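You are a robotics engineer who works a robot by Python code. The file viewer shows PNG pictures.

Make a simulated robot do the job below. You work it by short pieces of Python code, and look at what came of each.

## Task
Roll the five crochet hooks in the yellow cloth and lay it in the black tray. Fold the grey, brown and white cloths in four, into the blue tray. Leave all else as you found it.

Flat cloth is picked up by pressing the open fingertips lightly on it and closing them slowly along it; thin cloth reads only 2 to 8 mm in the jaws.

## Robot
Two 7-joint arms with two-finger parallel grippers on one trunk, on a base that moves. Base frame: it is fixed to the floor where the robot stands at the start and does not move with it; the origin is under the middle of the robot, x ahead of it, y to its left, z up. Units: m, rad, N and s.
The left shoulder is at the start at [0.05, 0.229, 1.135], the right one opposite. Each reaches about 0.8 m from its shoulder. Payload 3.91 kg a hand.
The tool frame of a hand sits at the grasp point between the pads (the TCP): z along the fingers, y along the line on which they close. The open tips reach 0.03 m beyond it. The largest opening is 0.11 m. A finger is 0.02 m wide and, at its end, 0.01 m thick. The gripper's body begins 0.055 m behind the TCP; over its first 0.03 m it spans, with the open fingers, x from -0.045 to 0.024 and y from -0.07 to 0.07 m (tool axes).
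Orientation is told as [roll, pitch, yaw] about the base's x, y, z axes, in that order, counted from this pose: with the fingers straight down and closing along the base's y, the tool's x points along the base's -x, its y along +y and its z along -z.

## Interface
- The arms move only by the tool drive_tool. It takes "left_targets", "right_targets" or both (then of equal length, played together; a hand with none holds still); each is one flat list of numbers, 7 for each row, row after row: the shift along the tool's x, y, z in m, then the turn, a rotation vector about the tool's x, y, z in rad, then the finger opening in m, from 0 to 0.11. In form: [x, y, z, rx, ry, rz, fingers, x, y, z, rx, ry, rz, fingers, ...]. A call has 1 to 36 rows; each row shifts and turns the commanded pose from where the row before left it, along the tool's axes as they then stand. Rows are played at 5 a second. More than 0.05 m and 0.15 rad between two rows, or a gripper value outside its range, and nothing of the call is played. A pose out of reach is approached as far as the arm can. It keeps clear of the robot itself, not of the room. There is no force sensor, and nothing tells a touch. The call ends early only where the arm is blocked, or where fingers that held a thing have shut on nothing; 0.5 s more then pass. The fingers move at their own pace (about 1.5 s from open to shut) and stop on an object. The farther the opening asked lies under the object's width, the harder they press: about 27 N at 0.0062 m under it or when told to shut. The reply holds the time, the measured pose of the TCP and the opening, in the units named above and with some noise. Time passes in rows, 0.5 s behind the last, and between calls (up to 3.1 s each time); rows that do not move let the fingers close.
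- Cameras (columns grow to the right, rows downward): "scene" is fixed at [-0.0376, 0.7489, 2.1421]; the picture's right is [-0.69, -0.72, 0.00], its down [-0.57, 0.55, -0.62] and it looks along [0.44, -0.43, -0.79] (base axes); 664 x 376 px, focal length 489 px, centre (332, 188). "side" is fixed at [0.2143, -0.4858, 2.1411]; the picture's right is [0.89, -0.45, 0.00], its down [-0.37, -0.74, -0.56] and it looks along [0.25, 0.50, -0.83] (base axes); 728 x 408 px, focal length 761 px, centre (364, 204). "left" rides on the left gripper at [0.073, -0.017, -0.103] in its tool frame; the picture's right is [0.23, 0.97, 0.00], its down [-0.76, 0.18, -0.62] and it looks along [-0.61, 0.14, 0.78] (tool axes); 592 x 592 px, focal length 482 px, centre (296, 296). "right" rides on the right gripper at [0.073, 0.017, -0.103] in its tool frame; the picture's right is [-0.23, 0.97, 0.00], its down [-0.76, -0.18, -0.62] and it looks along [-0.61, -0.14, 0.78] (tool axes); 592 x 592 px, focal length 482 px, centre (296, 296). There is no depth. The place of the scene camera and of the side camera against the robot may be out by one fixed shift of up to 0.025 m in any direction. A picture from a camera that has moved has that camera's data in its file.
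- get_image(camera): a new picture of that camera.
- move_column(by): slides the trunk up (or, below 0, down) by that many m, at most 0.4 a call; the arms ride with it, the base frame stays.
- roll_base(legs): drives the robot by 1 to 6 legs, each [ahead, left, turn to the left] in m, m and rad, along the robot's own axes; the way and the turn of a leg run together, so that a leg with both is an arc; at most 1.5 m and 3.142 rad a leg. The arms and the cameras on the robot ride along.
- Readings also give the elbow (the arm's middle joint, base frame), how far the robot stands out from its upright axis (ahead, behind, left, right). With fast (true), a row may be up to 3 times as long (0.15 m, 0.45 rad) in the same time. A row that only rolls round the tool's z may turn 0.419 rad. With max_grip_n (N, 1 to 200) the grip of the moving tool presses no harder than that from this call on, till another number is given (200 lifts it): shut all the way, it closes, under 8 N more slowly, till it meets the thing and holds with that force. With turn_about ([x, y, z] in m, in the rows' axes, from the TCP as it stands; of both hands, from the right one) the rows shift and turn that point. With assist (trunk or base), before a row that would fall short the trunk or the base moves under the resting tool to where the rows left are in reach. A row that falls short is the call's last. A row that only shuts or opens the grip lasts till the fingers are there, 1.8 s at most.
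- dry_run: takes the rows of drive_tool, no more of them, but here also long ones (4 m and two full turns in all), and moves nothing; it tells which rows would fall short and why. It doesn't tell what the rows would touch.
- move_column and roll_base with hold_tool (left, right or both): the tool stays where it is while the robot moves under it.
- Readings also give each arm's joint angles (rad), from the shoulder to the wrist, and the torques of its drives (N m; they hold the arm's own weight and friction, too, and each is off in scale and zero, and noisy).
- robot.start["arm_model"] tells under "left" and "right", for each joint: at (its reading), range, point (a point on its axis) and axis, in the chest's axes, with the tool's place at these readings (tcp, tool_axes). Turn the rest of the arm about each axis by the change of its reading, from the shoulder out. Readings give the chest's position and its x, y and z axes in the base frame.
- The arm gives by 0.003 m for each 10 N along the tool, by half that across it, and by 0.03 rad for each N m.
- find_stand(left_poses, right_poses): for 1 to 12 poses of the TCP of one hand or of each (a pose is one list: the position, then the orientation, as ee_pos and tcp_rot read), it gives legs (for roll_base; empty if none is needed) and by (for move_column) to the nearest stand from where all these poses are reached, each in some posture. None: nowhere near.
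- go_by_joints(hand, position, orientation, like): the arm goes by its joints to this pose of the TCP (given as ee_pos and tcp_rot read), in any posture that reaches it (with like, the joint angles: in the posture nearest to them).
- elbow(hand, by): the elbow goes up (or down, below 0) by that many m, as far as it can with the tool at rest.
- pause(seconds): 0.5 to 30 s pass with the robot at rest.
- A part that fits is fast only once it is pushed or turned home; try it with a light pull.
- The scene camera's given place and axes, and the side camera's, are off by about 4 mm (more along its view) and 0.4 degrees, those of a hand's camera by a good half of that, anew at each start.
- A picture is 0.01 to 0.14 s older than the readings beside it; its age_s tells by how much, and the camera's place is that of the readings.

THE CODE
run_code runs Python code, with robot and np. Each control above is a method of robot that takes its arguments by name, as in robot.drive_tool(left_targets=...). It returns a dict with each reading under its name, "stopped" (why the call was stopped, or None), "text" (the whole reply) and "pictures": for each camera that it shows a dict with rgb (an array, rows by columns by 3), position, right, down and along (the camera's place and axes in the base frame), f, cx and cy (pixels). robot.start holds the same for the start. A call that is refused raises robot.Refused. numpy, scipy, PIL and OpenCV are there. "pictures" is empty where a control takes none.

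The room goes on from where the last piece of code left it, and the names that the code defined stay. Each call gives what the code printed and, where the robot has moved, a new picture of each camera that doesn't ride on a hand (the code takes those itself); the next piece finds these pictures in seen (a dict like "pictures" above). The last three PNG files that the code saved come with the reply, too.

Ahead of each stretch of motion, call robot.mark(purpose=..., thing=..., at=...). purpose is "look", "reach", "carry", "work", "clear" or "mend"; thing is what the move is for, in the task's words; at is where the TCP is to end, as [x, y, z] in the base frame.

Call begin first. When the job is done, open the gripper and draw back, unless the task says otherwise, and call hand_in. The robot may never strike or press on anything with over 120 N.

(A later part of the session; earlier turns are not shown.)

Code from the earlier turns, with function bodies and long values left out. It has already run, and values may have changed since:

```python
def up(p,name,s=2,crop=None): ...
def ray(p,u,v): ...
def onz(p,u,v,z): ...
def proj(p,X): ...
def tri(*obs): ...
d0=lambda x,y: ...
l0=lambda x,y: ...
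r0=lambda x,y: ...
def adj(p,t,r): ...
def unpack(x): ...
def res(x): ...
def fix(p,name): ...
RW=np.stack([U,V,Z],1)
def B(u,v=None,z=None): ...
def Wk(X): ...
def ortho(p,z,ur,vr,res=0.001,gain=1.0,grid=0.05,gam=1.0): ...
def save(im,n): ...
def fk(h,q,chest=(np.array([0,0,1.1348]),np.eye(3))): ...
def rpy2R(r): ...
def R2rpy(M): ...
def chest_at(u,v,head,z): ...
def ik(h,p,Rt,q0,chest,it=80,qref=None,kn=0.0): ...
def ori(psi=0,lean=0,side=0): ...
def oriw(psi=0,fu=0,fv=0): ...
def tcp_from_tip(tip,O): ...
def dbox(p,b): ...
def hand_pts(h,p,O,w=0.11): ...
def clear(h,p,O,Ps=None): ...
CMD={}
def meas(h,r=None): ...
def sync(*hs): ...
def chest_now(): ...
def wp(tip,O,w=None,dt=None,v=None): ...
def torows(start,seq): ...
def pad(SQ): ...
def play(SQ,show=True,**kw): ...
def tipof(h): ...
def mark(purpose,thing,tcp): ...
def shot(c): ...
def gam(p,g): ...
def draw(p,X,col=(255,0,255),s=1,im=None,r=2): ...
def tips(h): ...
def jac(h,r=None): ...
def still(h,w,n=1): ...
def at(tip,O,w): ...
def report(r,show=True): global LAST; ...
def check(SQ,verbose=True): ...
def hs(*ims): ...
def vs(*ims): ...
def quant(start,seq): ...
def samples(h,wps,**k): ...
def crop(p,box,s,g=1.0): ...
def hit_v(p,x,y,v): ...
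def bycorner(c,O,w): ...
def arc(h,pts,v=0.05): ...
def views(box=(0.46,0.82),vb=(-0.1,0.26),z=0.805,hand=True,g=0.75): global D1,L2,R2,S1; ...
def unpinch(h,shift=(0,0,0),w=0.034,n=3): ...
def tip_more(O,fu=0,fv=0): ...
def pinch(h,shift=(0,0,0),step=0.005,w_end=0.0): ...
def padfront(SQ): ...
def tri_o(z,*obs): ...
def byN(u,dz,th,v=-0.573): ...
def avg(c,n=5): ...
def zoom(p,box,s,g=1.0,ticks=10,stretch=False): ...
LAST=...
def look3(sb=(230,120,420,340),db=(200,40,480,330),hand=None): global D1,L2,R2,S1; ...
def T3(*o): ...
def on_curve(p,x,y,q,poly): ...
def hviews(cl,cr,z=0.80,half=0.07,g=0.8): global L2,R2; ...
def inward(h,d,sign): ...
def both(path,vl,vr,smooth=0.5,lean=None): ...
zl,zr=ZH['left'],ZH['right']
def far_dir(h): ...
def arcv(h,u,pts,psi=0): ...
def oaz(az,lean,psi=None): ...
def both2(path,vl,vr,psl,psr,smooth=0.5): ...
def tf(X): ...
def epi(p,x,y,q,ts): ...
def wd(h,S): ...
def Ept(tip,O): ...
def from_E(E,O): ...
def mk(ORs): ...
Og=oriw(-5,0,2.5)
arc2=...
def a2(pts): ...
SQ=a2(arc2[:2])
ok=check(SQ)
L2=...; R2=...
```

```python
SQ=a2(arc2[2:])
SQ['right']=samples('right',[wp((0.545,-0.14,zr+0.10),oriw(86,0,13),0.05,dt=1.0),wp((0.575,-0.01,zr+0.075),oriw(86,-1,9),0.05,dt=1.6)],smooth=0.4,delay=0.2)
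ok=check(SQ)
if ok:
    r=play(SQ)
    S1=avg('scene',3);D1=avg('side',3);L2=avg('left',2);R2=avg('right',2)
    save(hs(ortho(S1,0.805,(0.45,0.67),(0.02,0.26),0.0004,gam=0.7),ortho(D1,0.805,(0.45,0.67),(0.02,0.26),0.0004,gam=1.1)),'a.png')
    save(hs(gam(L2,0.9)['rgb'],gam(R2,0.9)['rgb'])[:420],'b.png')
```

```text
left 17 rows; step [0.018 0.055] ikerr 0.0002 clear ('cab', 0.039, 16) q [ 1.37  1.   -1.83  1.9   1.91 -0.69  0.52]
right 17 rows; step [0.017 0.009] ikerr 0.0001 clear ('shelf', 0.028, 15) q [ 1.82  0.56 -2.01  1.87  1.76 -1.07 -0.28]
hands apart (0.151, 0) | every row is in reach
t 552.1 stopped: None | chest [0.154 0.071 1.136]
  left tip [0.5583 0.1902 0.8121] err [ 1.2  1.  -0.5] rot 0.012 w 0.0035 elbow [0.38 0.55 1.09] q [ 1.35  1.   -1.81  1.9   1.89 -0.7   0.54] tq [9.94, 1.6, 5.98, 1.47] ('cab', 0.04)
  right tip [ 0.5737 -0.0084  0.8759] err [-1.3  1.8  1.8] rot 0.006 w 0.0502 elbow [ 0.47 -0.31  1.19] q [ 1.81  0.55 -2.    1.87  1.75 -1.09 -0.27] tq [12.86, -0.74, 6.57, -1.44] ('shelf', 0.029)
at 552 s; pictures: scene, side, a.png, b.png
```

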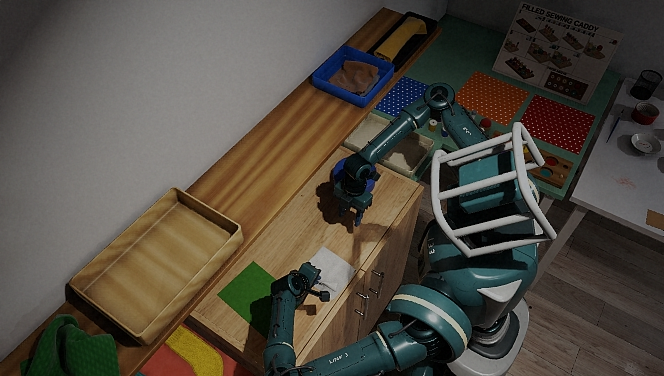

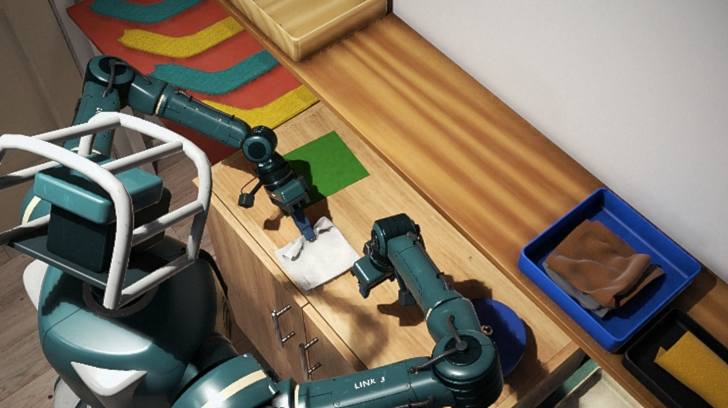

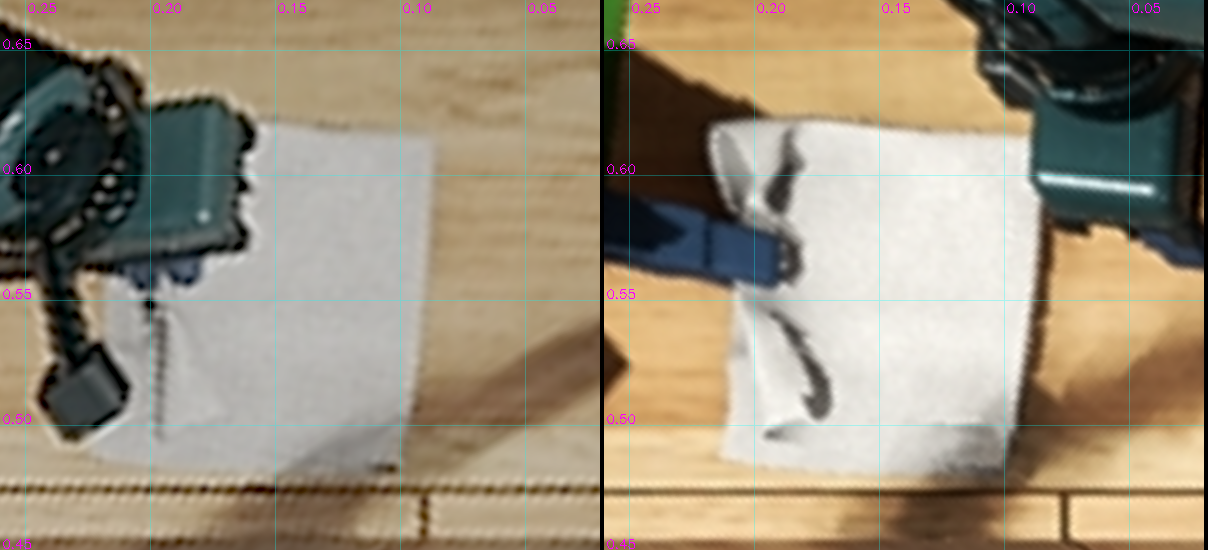

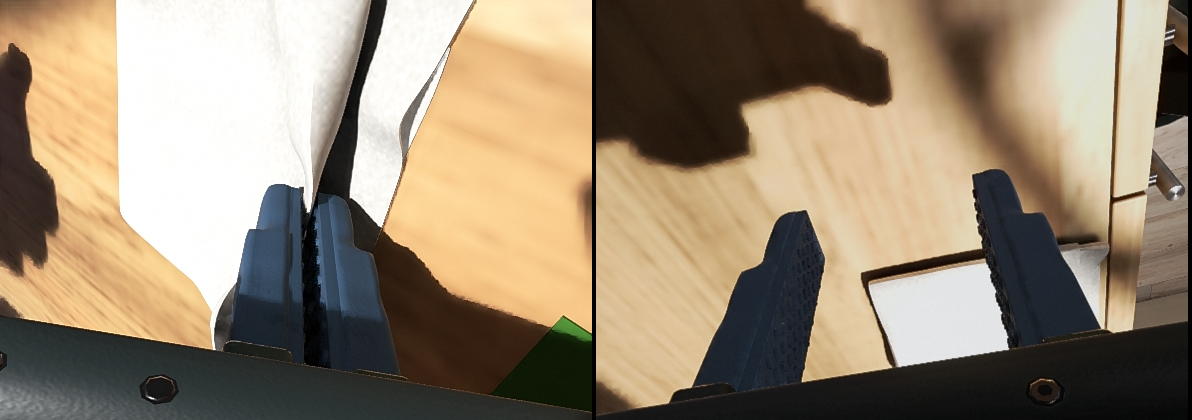

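```python
L2=avg('left',5);D1=avg('side',8);S1=avg('scene',8)
save(hs(zoom(L2,(240,0,500,260),3.2,g=2.2,ticks=20),zoom(D1,(268,205,368,300),8,g=1.8,ticks=10)),'a.png')
save(hs(zoom(S1,(300,238,365,300),12,g=1.0,ticks=10,stretch=True),zoom(R2,(380,225,530,345),5,g=1.5,ticks=10)),'b.png')
```

```text
at 552 s; pictures: a.png, b.png
```

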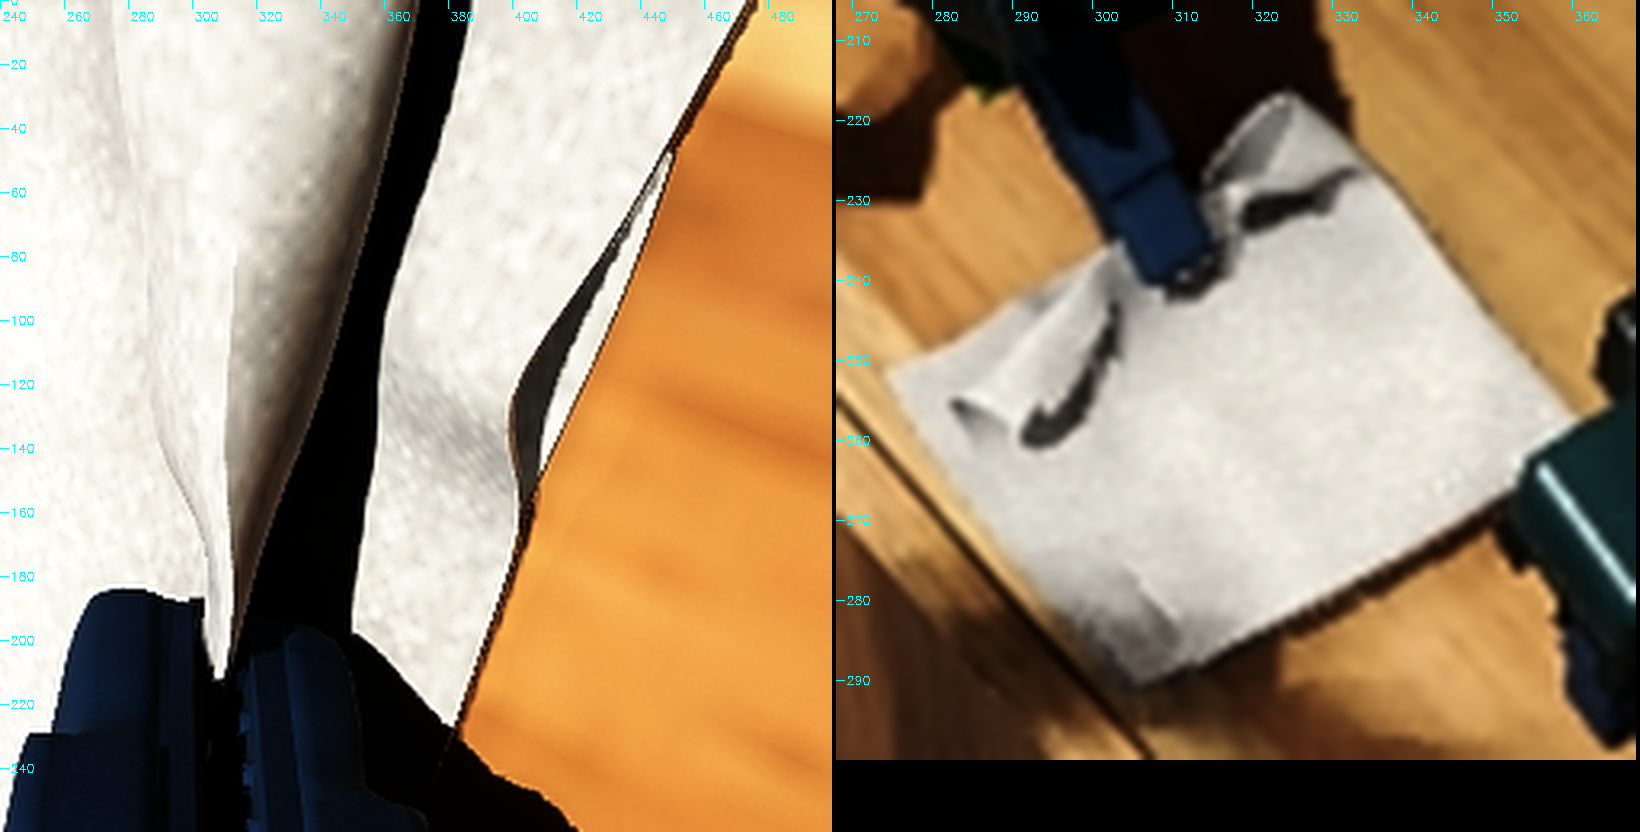

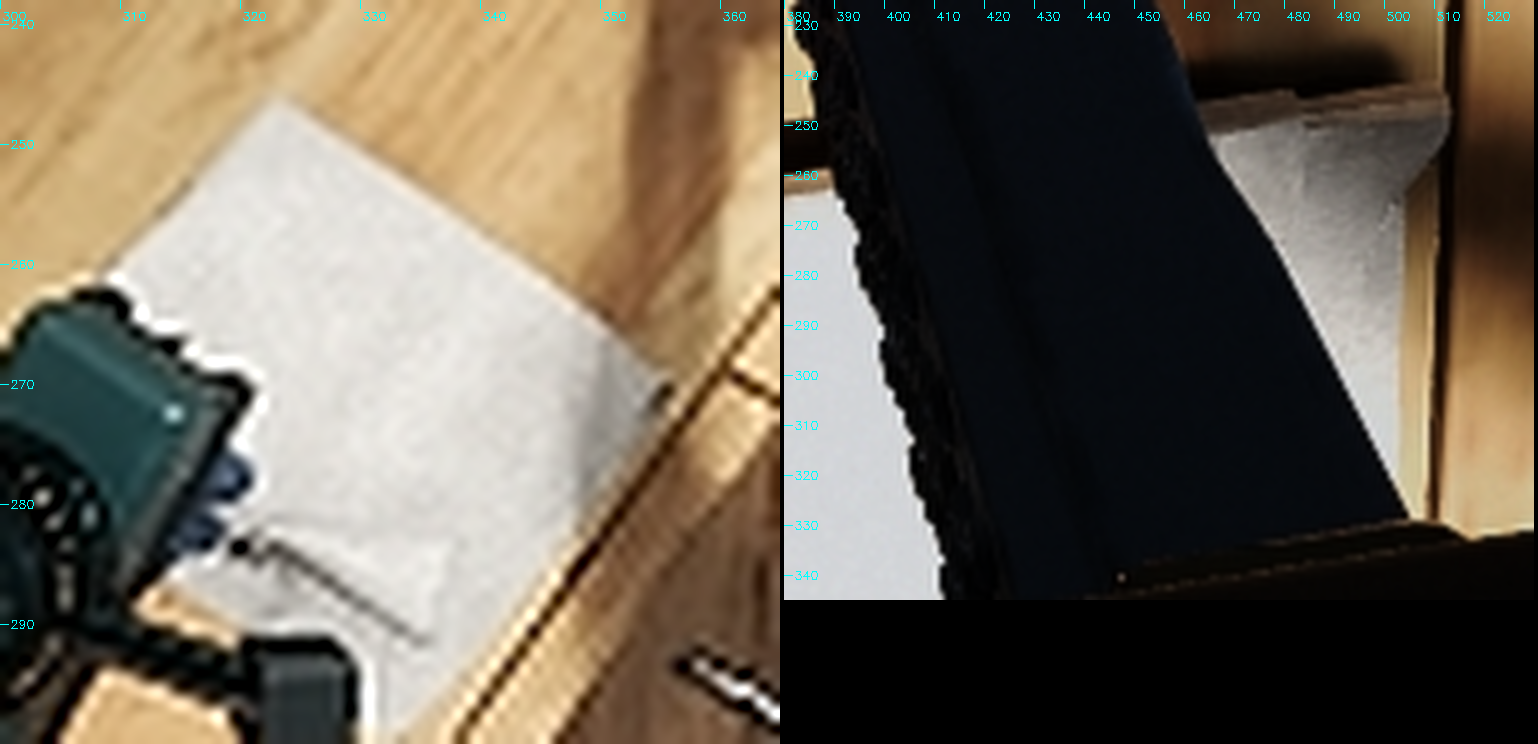

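```python
tl=tipof('left');Ol=CMD['left'][1];yl=Ol[:,1]*-np.sign(Ol[1,1])
print(yl)
tl1=tl+0.008*yl+np.array([0,0.003,-0.002])
WL=[wp(tl1,Ol,0.018,dt=0.6),wp(tl1+np.array([0.001,0.030,0.0]),Ol,0.018,dt=0.7),
    wp(tl1+np.array([0.004,0.052,0.03]),oriw(-12,0,-35),0.03,dt=0.6),
    wp((0.575,0.275,zl+0.065),oriw(-50,0,-27),0.07,dt=1.2),wp((0.585,0.285,zl+0.062),oriw(-90,2,-22),0.09,dt=1.2)]
WR=[wp((0.595,0.08,zr+0.062),oriw(87,-2,6),0.048,dt=1.1),wp((0.605,0.147,zr+0.045),oriw(87,-3.5,3),0.048,dt=1.0)]
SQ={'left':samples('left',WL,smooth=0.3),'right':samples('right',WR,smooth=0.4,delay=2.0)}
ok=check(SQ);print(ok,wd('left',SQ['left']),wd('right',SQ['right']))
```

```text
[-0.0784591  -0.76368298  0.64080611]
left 23 rows; step [0.012 0.119] ikerr 0.0001 clear ('shelf', 0.038, 20) q [ 1.49  1.1  -1.71  1.9   1.73 -1.09 -0.85]
right 23 rows; step [0.017 0.011] ikerr 0.0001 clear ('shelf', 0.006, 18) q [ 1.66 -0.03 -1.94  1.28  1.85 -1.21 -0.29]
hands apart (0.086, 22) | every row is in reach
False [0.386, 0.385, 0.387, 0.379, 0.383, 0.386, 0.387, 0.386] [0.394, 0.394, 0.394, 0.394, 0.412, 0.446, 0.479, 0.51]
at 552 s; pictures: scene, side
```

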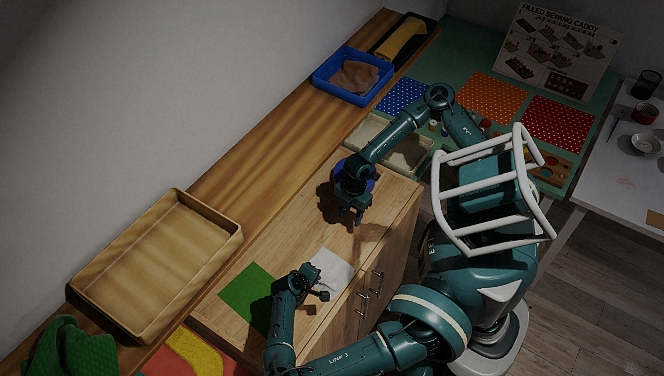

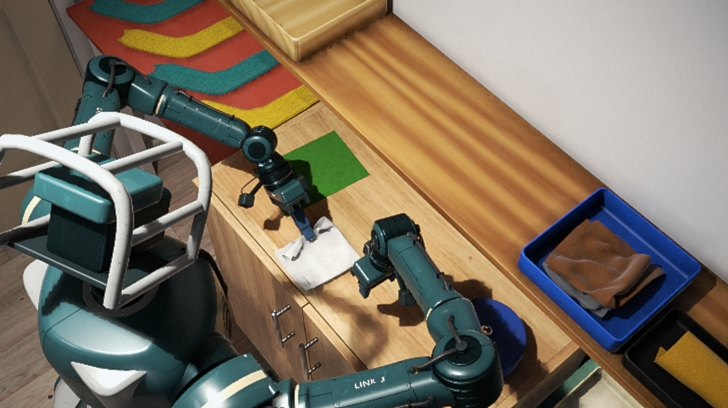

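```python
q0=np.array([1.66,-0.03,-1.94,1.28,1.85,-1.21,-0.29])
for fv in (0,8):
  for dz in (0,0.015,0.03,0.05):
    row=[]
    for fu in (-5,-3,0,4,8,14):
        O=oriw(87,fu,fv);p=tcp_from_tip(np.array([0.605,0.148,zr+dz]),O)
        q,e,Ps=ik('right',B(p),RW@O,q0,chest_now(),it=100);row.append(clear('right',p,O,Ps)[1])
    print(fv,dz,row)
```

```text
0 0 [0.041, 0.044, 0.049, 0.057, 0.066, 0.072]
0 0.015 [0.029, 0.032, 0.037, 0.047, 0.059, 0.076]
0 0.03 [0.015, 0.019, 0.026, 0.037, 0.05, 0.071]
0 0.05 [-0.001, 0.003, 0.012, 0.025, 0.04, 0.062]
8 0 [0.042, 0.044, 0.049, 0.057, 0.065, 0.068]
8 0.015 [0.031, 0.034, 0.039, 0.049, 0.061, 0.075]
8 0.03 [0.017, 0.021, 0.027, 0.038, 0.051, 0.072]
8 0.05 [0.0, 0.005, 0.013, 0.026, 0.04, 0.063]
at 552 s; pictures: none, as the robot has not moved
```

```python
WR=[wp((0.592,0.08,zr+0.055),oriw(87,6,6),0.048,dt=1.1),wp((0.605,0.145,zr+0.038),oriw(87,5,3),0.048,dt=1.0)]
SQ={'left':samples('left',WL,smooth=0.3),'right':samples('right',WR,smooth=0.4,delay=2.0)}
ok=check(SQ);print(ok)
if ok:
    mark('reach','white cloth',SQ['right'][-1][0])
    r=play(SQ)
    S1=avg('scene',3);D1=avg('side',3);L2=avg('left',3);R2=avg('right',3)
    save(hs(ortho(S1,0.805,(0.45,0.67),(0.02,0.26),0.0004,gam=0.7),ortho(D1,0.805,(0.45,0.67),(0.02,0.26),0.0004,gam=1.1)),'a.png')
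    save(hs(gam(L2,0.9)['rgb'],gam(R2,0.9)['rgb'])[:420],'b.png')
    save(hs(ortho(L2,0.805,(0.50,0.66),(0.07,0.23),0.16/600,grid=0.01,gam=1.1),ortho(R2,0.806,(0.50,0.66),(0.07,0.23),0.16/600,grid=0.01,gam=1.1)),'c.png')
```

```text
left 23 rows; step [0.012 0.119] ikerr 0.0001 clear ('shelf', 0.038, 20) q [ 1.49  1.1  -1.71  1.9   1.73 -1.09 -0.85]
right 23 rows; step [0.017 0.024] ikerr 0.0001 clear ('shelf', 0.028, 0) q [ 1.69 -0.01 -1.98  1.43  1.68 -1.12 -0.11]
hands apart (0.089, 22) | every row is in reach
True
t 557.3 stopped: None | chest [0.154 0.071 1.136]
  left tip [0.5866 0.2854 0.8599] err [1.6 0.3 0.1] rot 0.004 w 0.0898 elbow [0.36 0.57 1.12] q [ 1.5   1.1  -1.72  1.9   1.74 -1.09 -0.84] tq [10.14, 0.86, 6.24, 0.79] ('shelf', 0.037)
  right tip [0.6031 0.1458 0.839 ] err [-1.8  0.8  1.9] rot 0.003 w 0.0502 elbow [ 0.51 -0.14  1.17] q [ 1.7  -0.01 -1.98  1.43  1.68 -1.12 -0.11] tq [13.84, 0.21, 6.31, -1.7] ('shelf', 0.035)
at 557 s; pictures: scene, side, a.png, b.png, c.png
```

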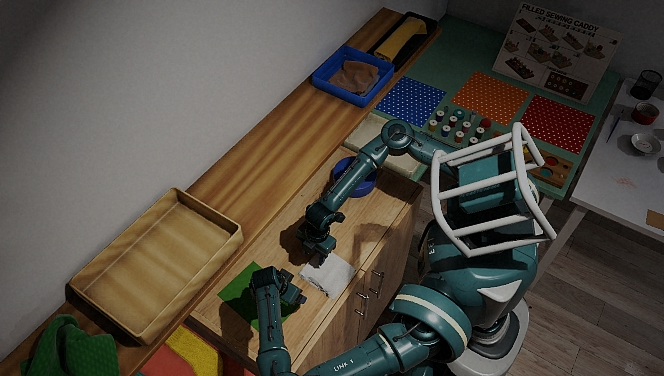

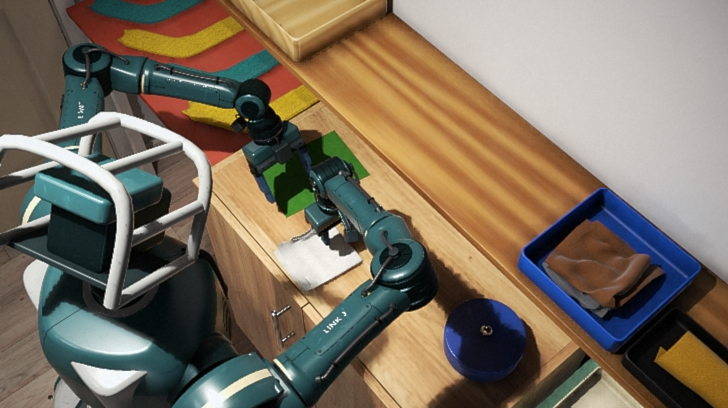

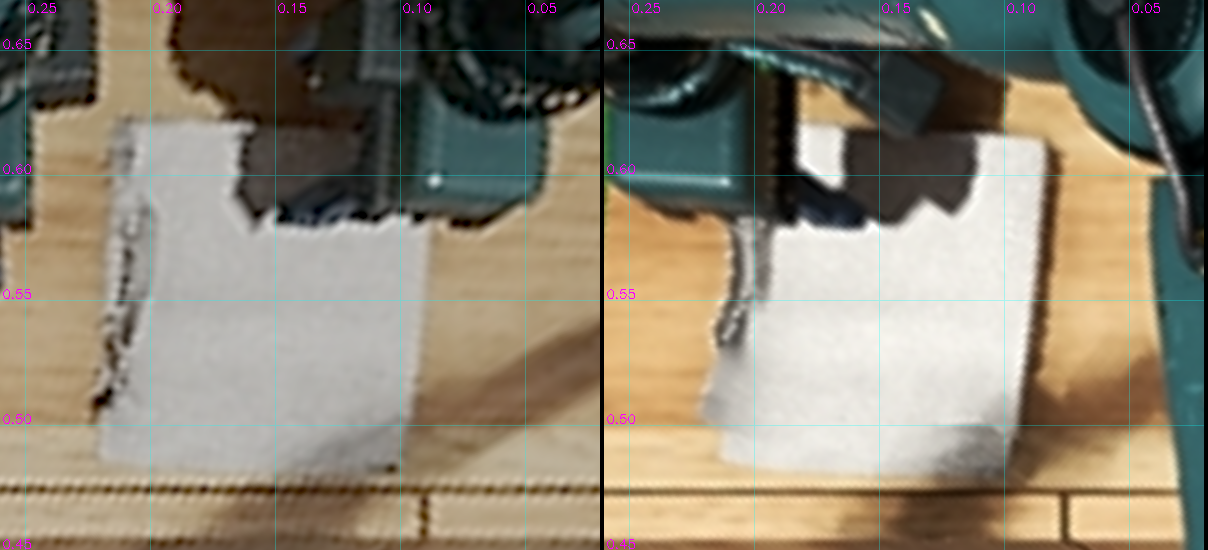

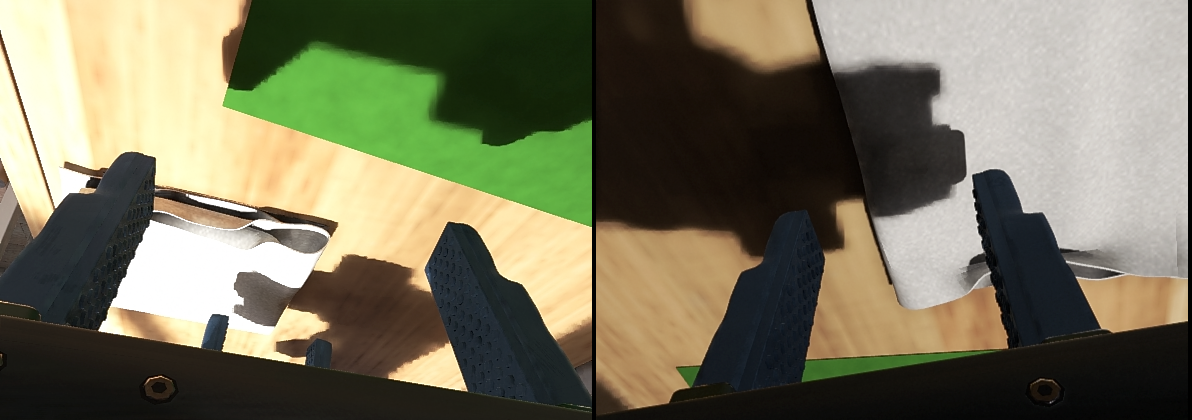

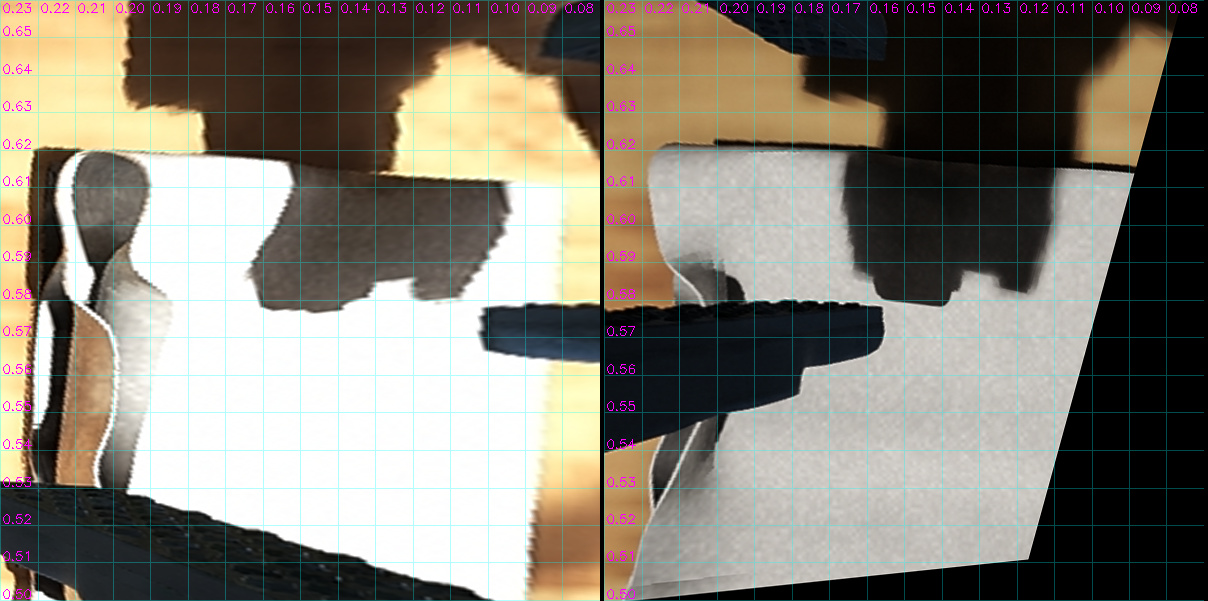

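```python
L2=avg('left',5)
save(zoom(L2,(140,170,360,340),6,g=0.8,ticks=10),'a.png')
print(Wk(onz(R2,265,150,0.808)).round(4),Wk(onz(R2,243,70,0.808)).round(4),Wk(onz(R2,290,260,0.808)).round(4))
```

```text
[0.6143 0.1358 0.808 ] [0.6124 0.1086 0.808 ] [0.6198 0.1853 0.808 ]
at 557 s; pictures: a.png
```

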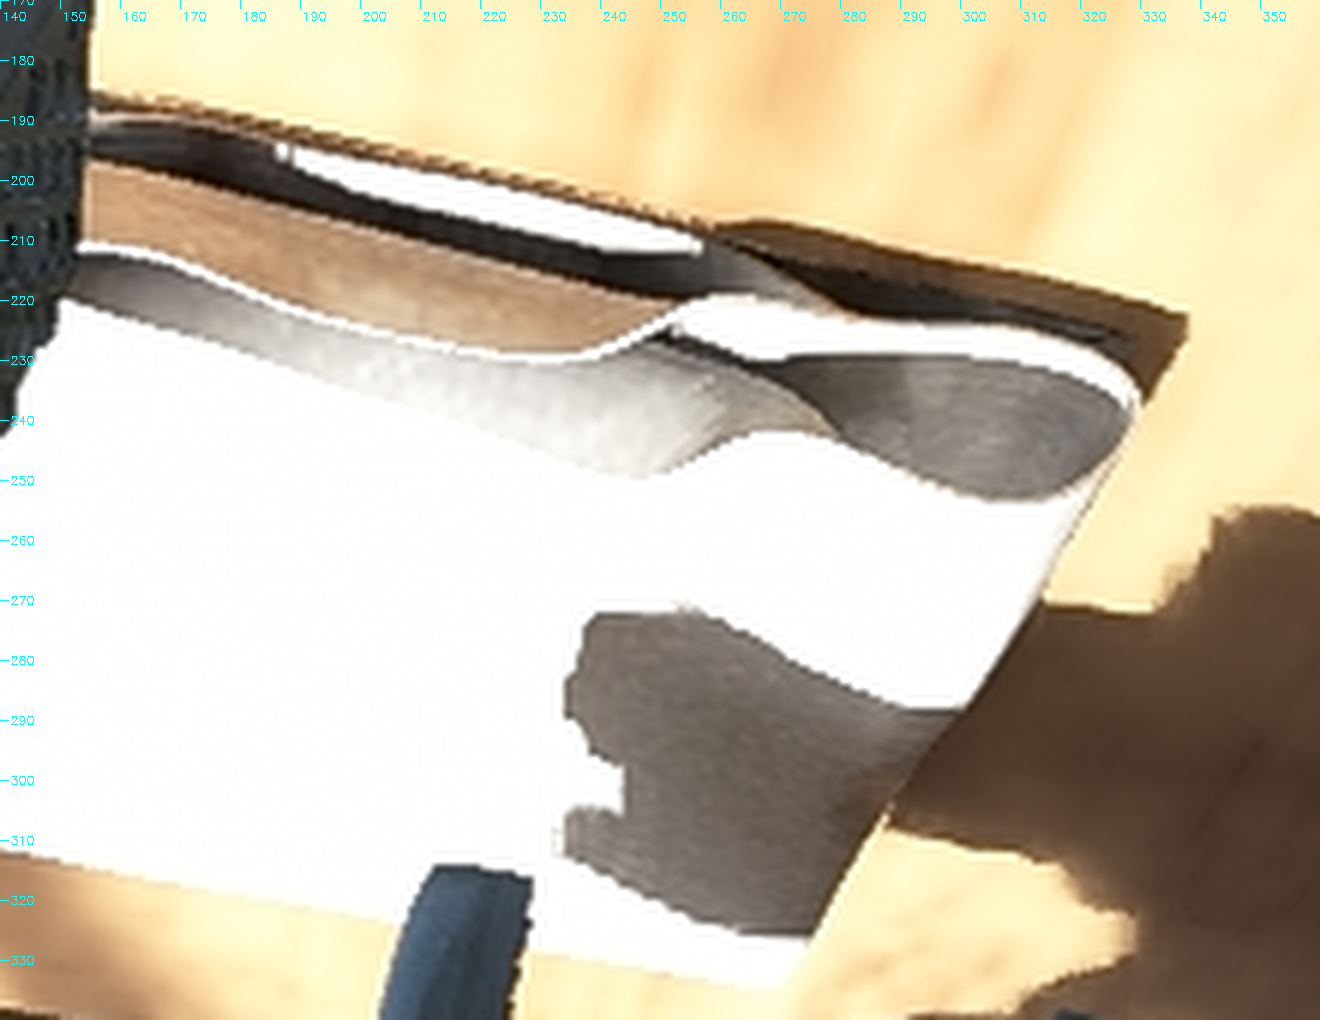

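```python
Og=oriw(86,-4.5,0)
SQ={'right':samples('right',[wp((0.6035,0.148,zr+0.016),oriw(86,-1,1),dt=0.6),wp((0.6035,0.149,zr-0.0008),Og,dt=0.8)],smooth=0.3)}
ok=check(SQ);print(ok,CMD['right'][2])
if ok:
    mark('reach','white cloth',SQ['right'][-1][0])
    r=play(SQ)
    L2=avg('left',3);R2=avg('right',3)
    save(hs(zoom(L2,(140,170,380,340),3.5,g=0.8,ticks=20),gam(R2,0.7)['rgb'][:400]),'b.png')
```

```text
right 9 rows; step [0.007 0.035] ikerr 0.0001 clear ('shelf', 0.034, 1) q [ 1.56 -0.1  -1.98  1.17  1.81 -1.22 -0.29]
hands apart (0.077, 8) | every row is in reach
True 0.05
t 559.5 stopped: None | chest [0.154 0.071 1.136]
  left tip [0.5864 0.2855 0.86  ] err [1.4 0.4 0.2] rot 0.005 w 0.0898 elbow [0.36 0.57 1.12] q [ 1.5   1.1  -1.72  1.9   1.74 -1.09 -0.84] tq [9.96, 0.32, 6.24, 0.54] ('shelf', 0.037)
  right tip [0.6018 0.1501 0.8011] err [-2.   1.2  2.7] rot 0.009 w 0.0502 elbow [ 0.51 -0.11  1.13] q [ 1.57 -0.1  -1.98  1.18  1.81 -1.22 -0.28] tq [13.53, -0.81, 4.97, -1.58] ('shelf', 0.043)
at 560 s; pictures: scene, side, b.png
```

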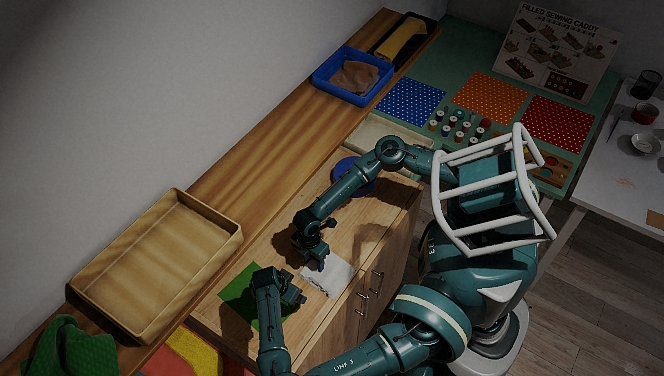

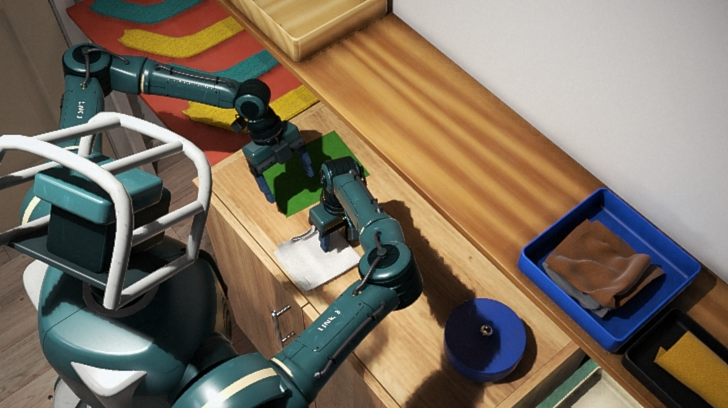

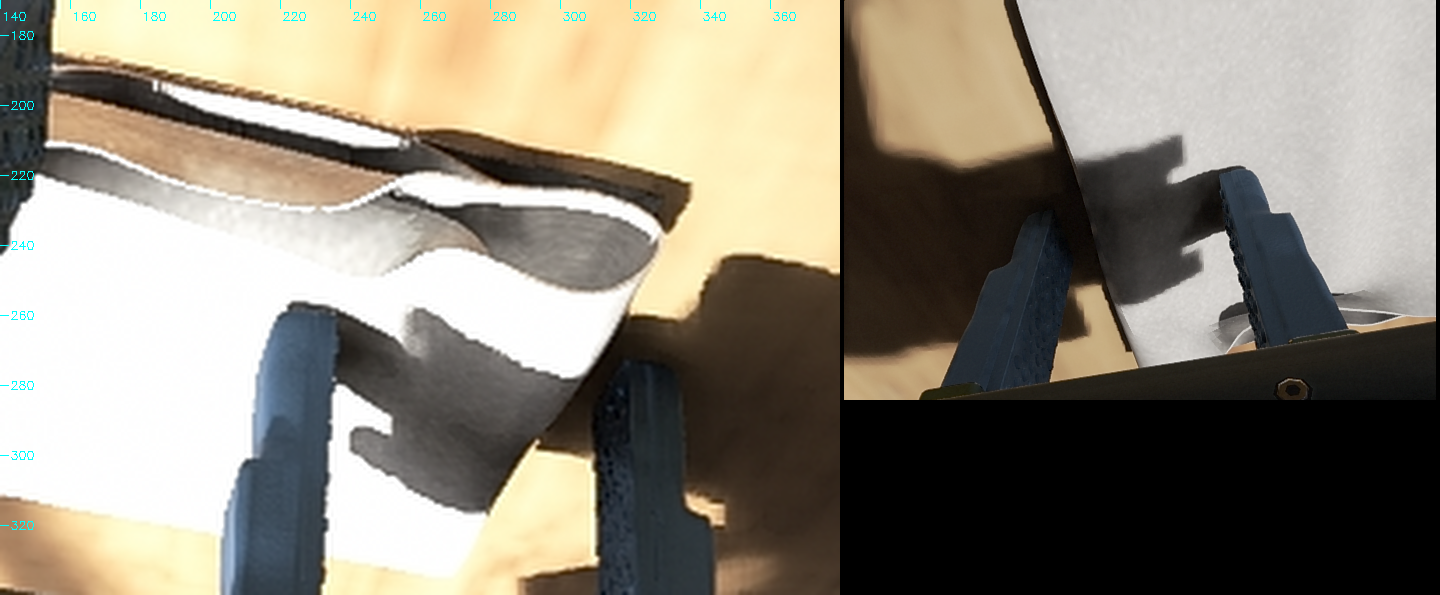

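```python
seq=pinch('right',(-0.021,0.0014,-0.0012),step=0.004)
seq=[(p+np.array([0,0,-0.0008]),O,w) for p,O,w in seq]
seq=seq+[seq[-1]]*2
SQ={'right':seq}
mark('work','white cloth',seq[-1][0])
r=play(SQ)
L2=avg('left',3);R2=avg('right',3)
save(hs(zoom(L2,(140,170,380,340),4,g=0.9,ticks=20),zoom(R2,(150,0,450,330),2.1,g=0.7,ticks=20)),'b.png')
```

```text
t 567.1 stopped: None | chest [0.153 0.071 1.136]
  left tip [0.5862 0.2854 0.8602] err [1.2 0.3 0.4] rot 0.004 w 0.0898 elbow [0.36 0.57 1.12] q [ 1.5   1.1  -1.72  1.9   1.74 -1.09 -0.84] tq [10.17, 0.4, 6.32, 0.7] ('shelf', 0.037)
  right tip [0.5806 0.151  0.8009] err [-1.9  0.7  4.5] rot 0.005 w 0.0067 elbow [ 0.51 -0.11  1.13] q [ 1.58 -0.08 -1.98  1.27  1.79 -1.21 -0.21] tq [11.27, -0.94, 4.1, -1.56] ('shelf', 0.053)
at 567 s; pictures: scene, side, b.png
```

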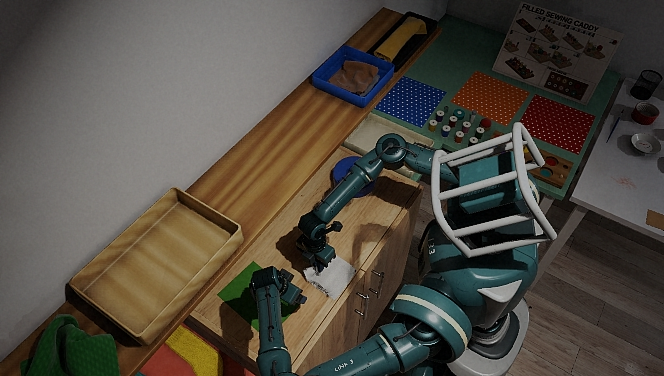

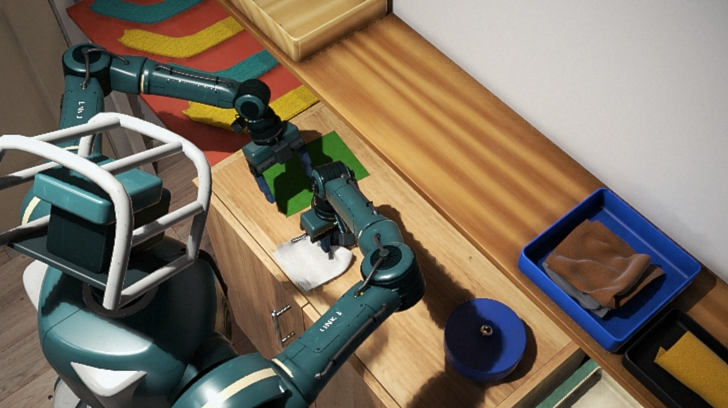

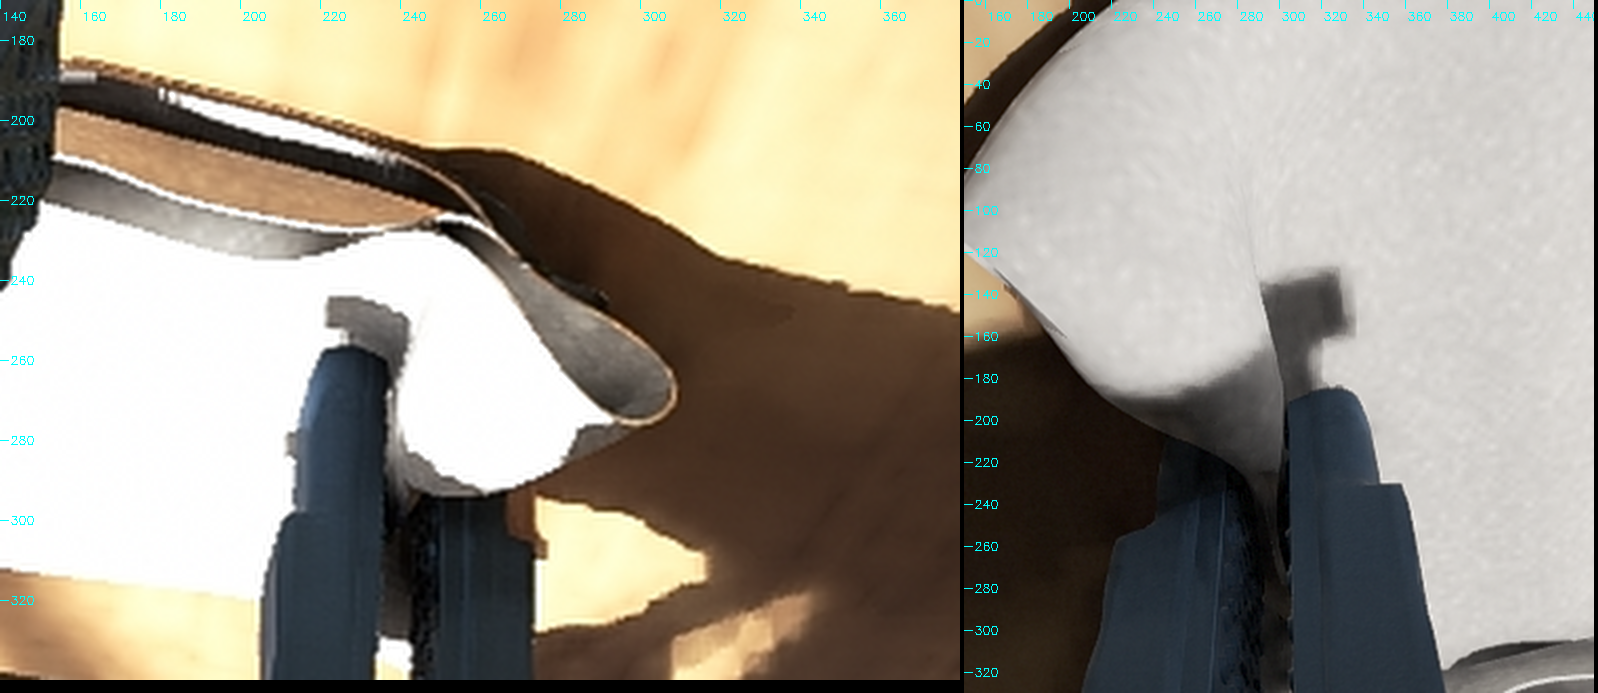

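```python
W=[wp((0.577,0.150,zr+0.025),oriw(86,1,0),dt=0.7),wp((0.555,0.146,zr+0.08),oriw(87,7,0),dt=0.8),wp((0.542,0.13,zr+0.135),oriw(88,8,1),dt=0.8)]
SQ={'right':samples('right',W,smooth=0.4)}
ok=check(SQ);print(ok)
if ok:
    mark('carry','white cloth',tcp_from_tip(np.array([0.715,-0.31,1.17]),oriw(90,20,0)))
    r=play(SQ)
    L2=avg('left',3);R2=avg('right',3)
    save(hs(gam(L2,0.9)['rgb'],gam(R2,0.8)['rgb'])[:430],'b.png')
    S1=avg('scene',3);D1=avg('side',3)
    c=proj(S1,B(0.54,0.13,0.88)).astype(int);d=proj(D1,B(0.54,0.13,0.88)).astype(int)
    save(hs(zoom(S1,(c[0]-40,c[1]-40,c[0]+40,c[1]+40),7,g=0.8),zoom(D1,(d[0]-70,max(0,d[1]-70),d[0]+70,d[1]+70),4,ticks=20)),'a.png')
```

```text
right 14 rows; step [0.014 0.026] ikerr 0.0001 clear ('shelf', 0.052, 2) q [ 1.93  0.07 -1.87  1.76  1.74 -1.24  0.09]
hands apart (0.075, 2) | every row is in reach
True
t 570.3 stopped: None | chest [0.154 0.071 1.136]
  left tip [0.5865 0.2855 0.8599] err [1.5 0.5 0.1] rot 0.005 w 0.0898 elbow [0.36 0.57 1.12] q [ 1.5   1.1  -1.72  1.9   1.74 -1.09 -0.84] tq [10.16, 0.33, 6.28, 0.66] ('shelf', 0.037)
  right tip [0.5398 0.1305 0.936 ] err [-2.3  0.5  1.8] rot 0.005 w 0.005 elbow [ 0.5  -0.16  1.24] q [ 1.94  0.07 -1.87  1.77  1.75 -1.23  0.1 ] tq [12.41, 0.67, 6.27, -2.72] ('shelf', 0.068)
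at 571 s; pictures: scene, side, b.png, a.png
```

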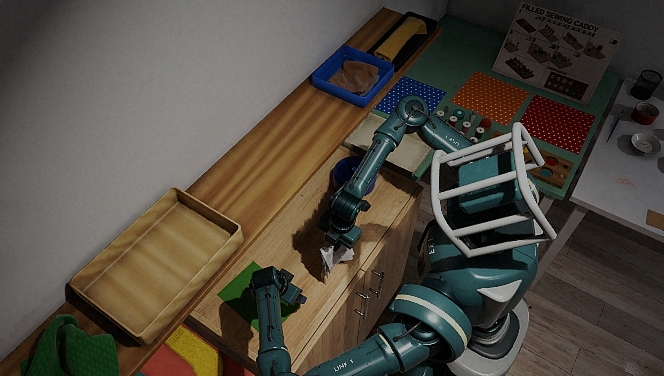

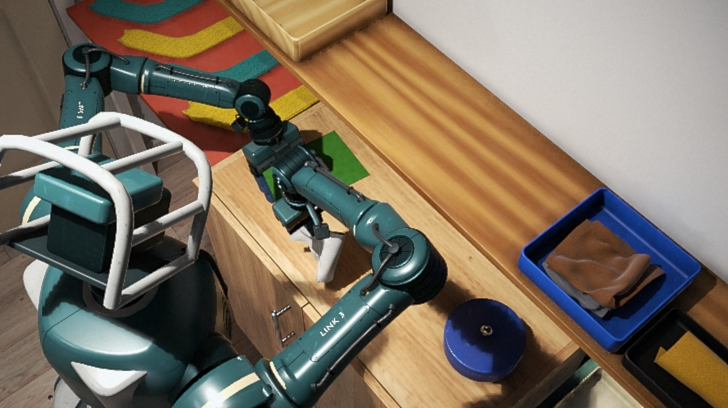

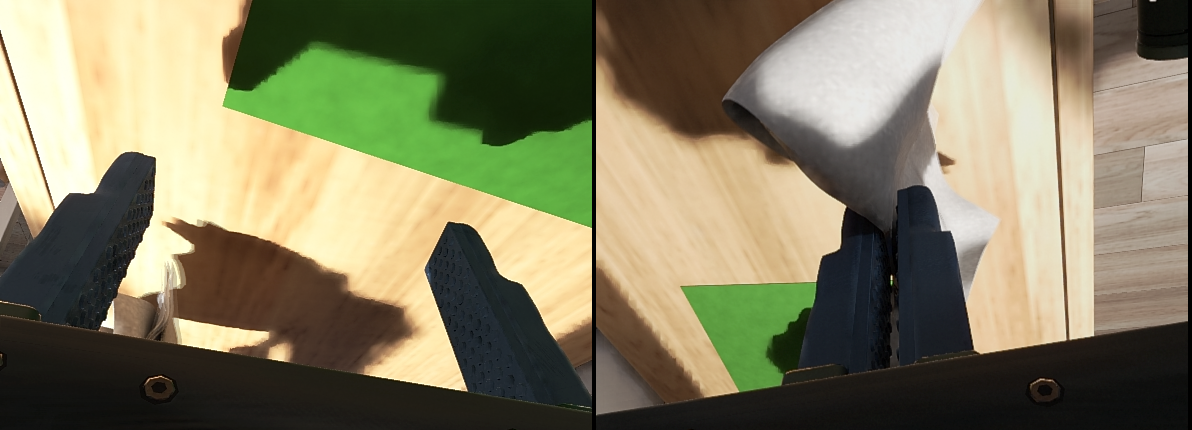

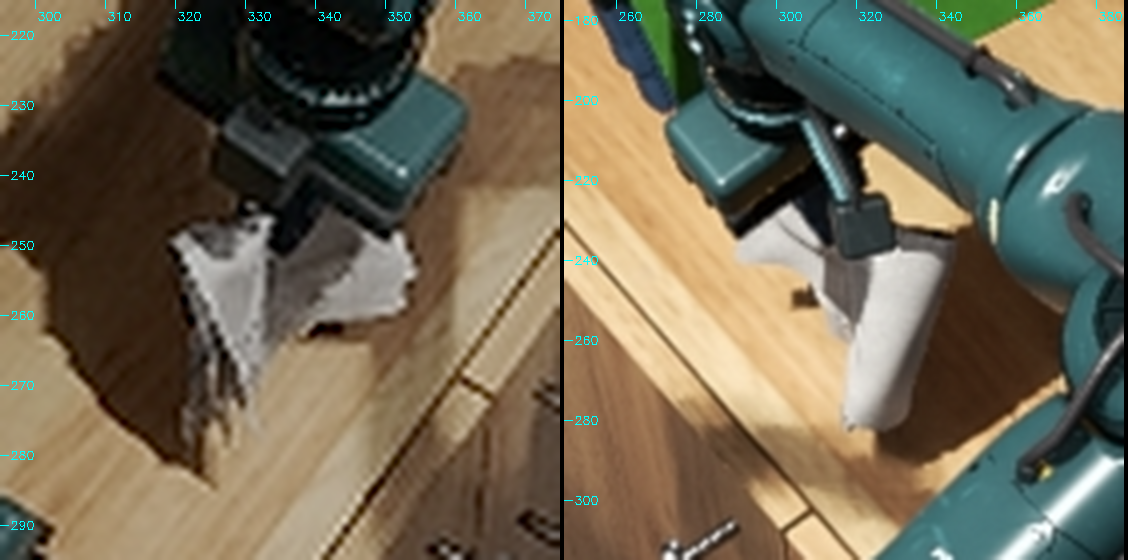

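```python
W=[wp((0.54,0.05,1.03),oriw(56,7,1),dt=1.1),wp((0.545,-0.07,1.15),oriw(13,10,1),dt=1.3),
   wp((0.565,-0.19,1.27),oriw(-31,18,0),dt=1.3),wp((0.64,-0.28,1.328),oriw(-69,28,0),dt=1.2),
   wp((0.745,-0.304,1.328),oriw(-87,36,0),dt=0.9),wp((0.812,-0.306,1.30),oriw(-90,42,0),dt=0.8)]
WL=[wp((0.53,0.31,0.90),oriw(-90,2,-22),dt=0.9),wp((0.47,0.35,0.97),oriw(-90,0,-20),dt=1.0)]
SQ={'right':samples('right',W,smooth=0.5),'left':samples('left',WL,smooth=0.5)}
ok=check(SQ);print(ok,wd('right',SQ['right']))
```

```text
right 36 rows; step [0.026 0.118] ikerr 0.0002 clear ('shelf', 0.043, 5) q [ 2.34  0.58 -2.01  0.72  1.91 -1.33  1.66]
left 36 rows; step [0.02 0.01] ikerr 0.0001 clear ('shelf', 0.04, 0) q [ 1.73  1.53 -1.57  2.26  1.93 -1.45 -0.84]
hands apart (0.121, 0) | every row is in reach
True [0.417, 0.399, 0.386, 0.379, 0.388, 0.408, 0.44, 0.476, 0.511, 0.544, 0.572, 0.582]
at 571 s; pictures: scene, side
```

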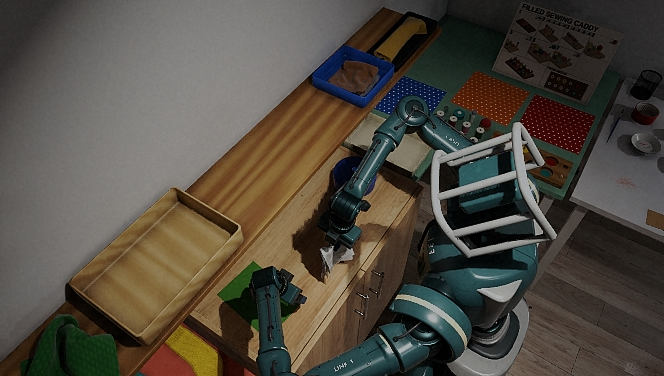

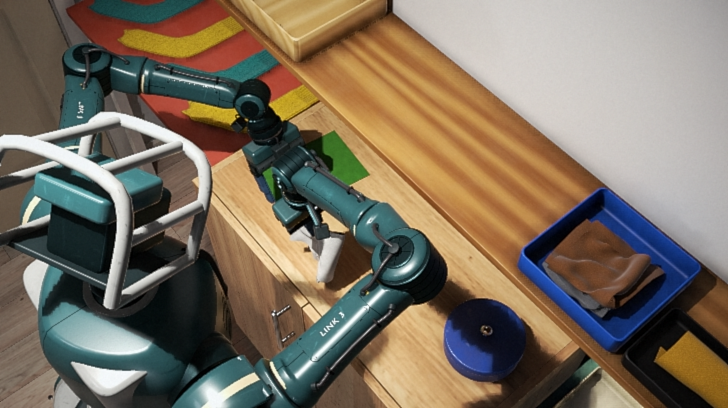

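```python
SQ['right']=samples('right',W[:-1]+[wp((0.795,-0.306,1.305),oriw(-90,40,0),dt=0.8)],smooth=0.5)
ok=check(SQ)
if ok:
    r=play(SQ)
```

```text
right 36 rows; step [0.026 0.118] ikerr 0.0002 clear ('shelf', 0.043, 5) q [ 2.38  0.6  -2.01  0.76  1.91 -1.38  1.67]
left 36 rows; step [0.02 0.01] ikerr 0.0001 clear ('shelf', 0.04, 0) q [ 1.73  1.53 -1.57  2.26  1.93 -1.45 -0.84]
hands apart (0.121, 0) | every row is in reach
t 578.9 stopped: None | chest [0.154 0.071 1.135]
  left tip [0.4709 0.3502 0.9697] err [ 0.8  0.2 -0.3] rot 0.005 w 0.0898 elbow [0.24 0.61 1.14] q [ 1.69  1.53 -1.54  2.26  1.93 -1.45 -0.84] tq [5.42, -1.08, 5.26, -0.69] ('shelf', 0.115)
  right tip [ 0.794  -0.3043  1.306 ] err [-1.   1.5  1. ] rot 0.009 w 0.0027 elbow [ 0.39 -0.32  1.32] q [ 2.38  0.6  -2.    0.76  1.91 -1.38  1.67] tq [13.51, -3.59, 4.12, -2.3] ('wall', 0.098)
at 579 s; pictures: scene, side
```

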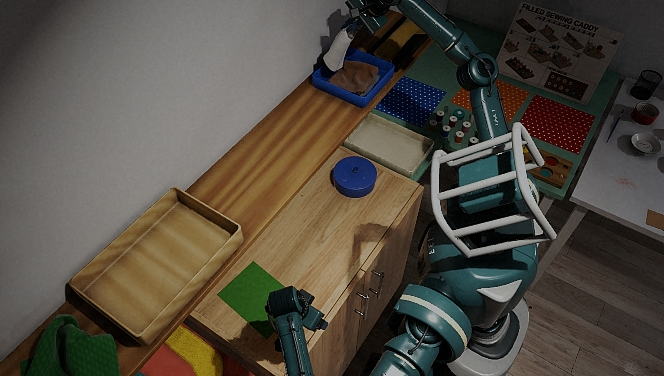

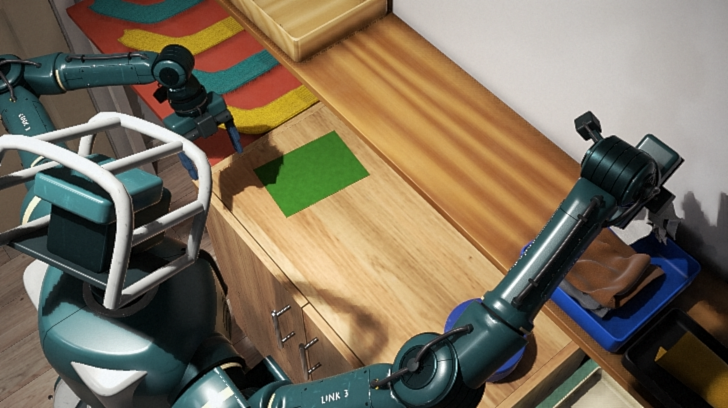

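```python
S1=avg('scene');D1=avg('side');R2=avg('right',3)
save(gam(R2,0.8)['rgb'][:420],'b.png')
save(hs(zoom(S1,(305,10,405,115),6.5,g=0.7),zoom(D1,(515,150,715,355),3.3,g=0.8,ticks=20)),'c.png')
print(meas('right')[0],LAST['right_width'])
```

```text
[ 0.77468896 -0.30445353  1.329     ] 0.0027
at 580 s; pictures: b.png, c.png
```

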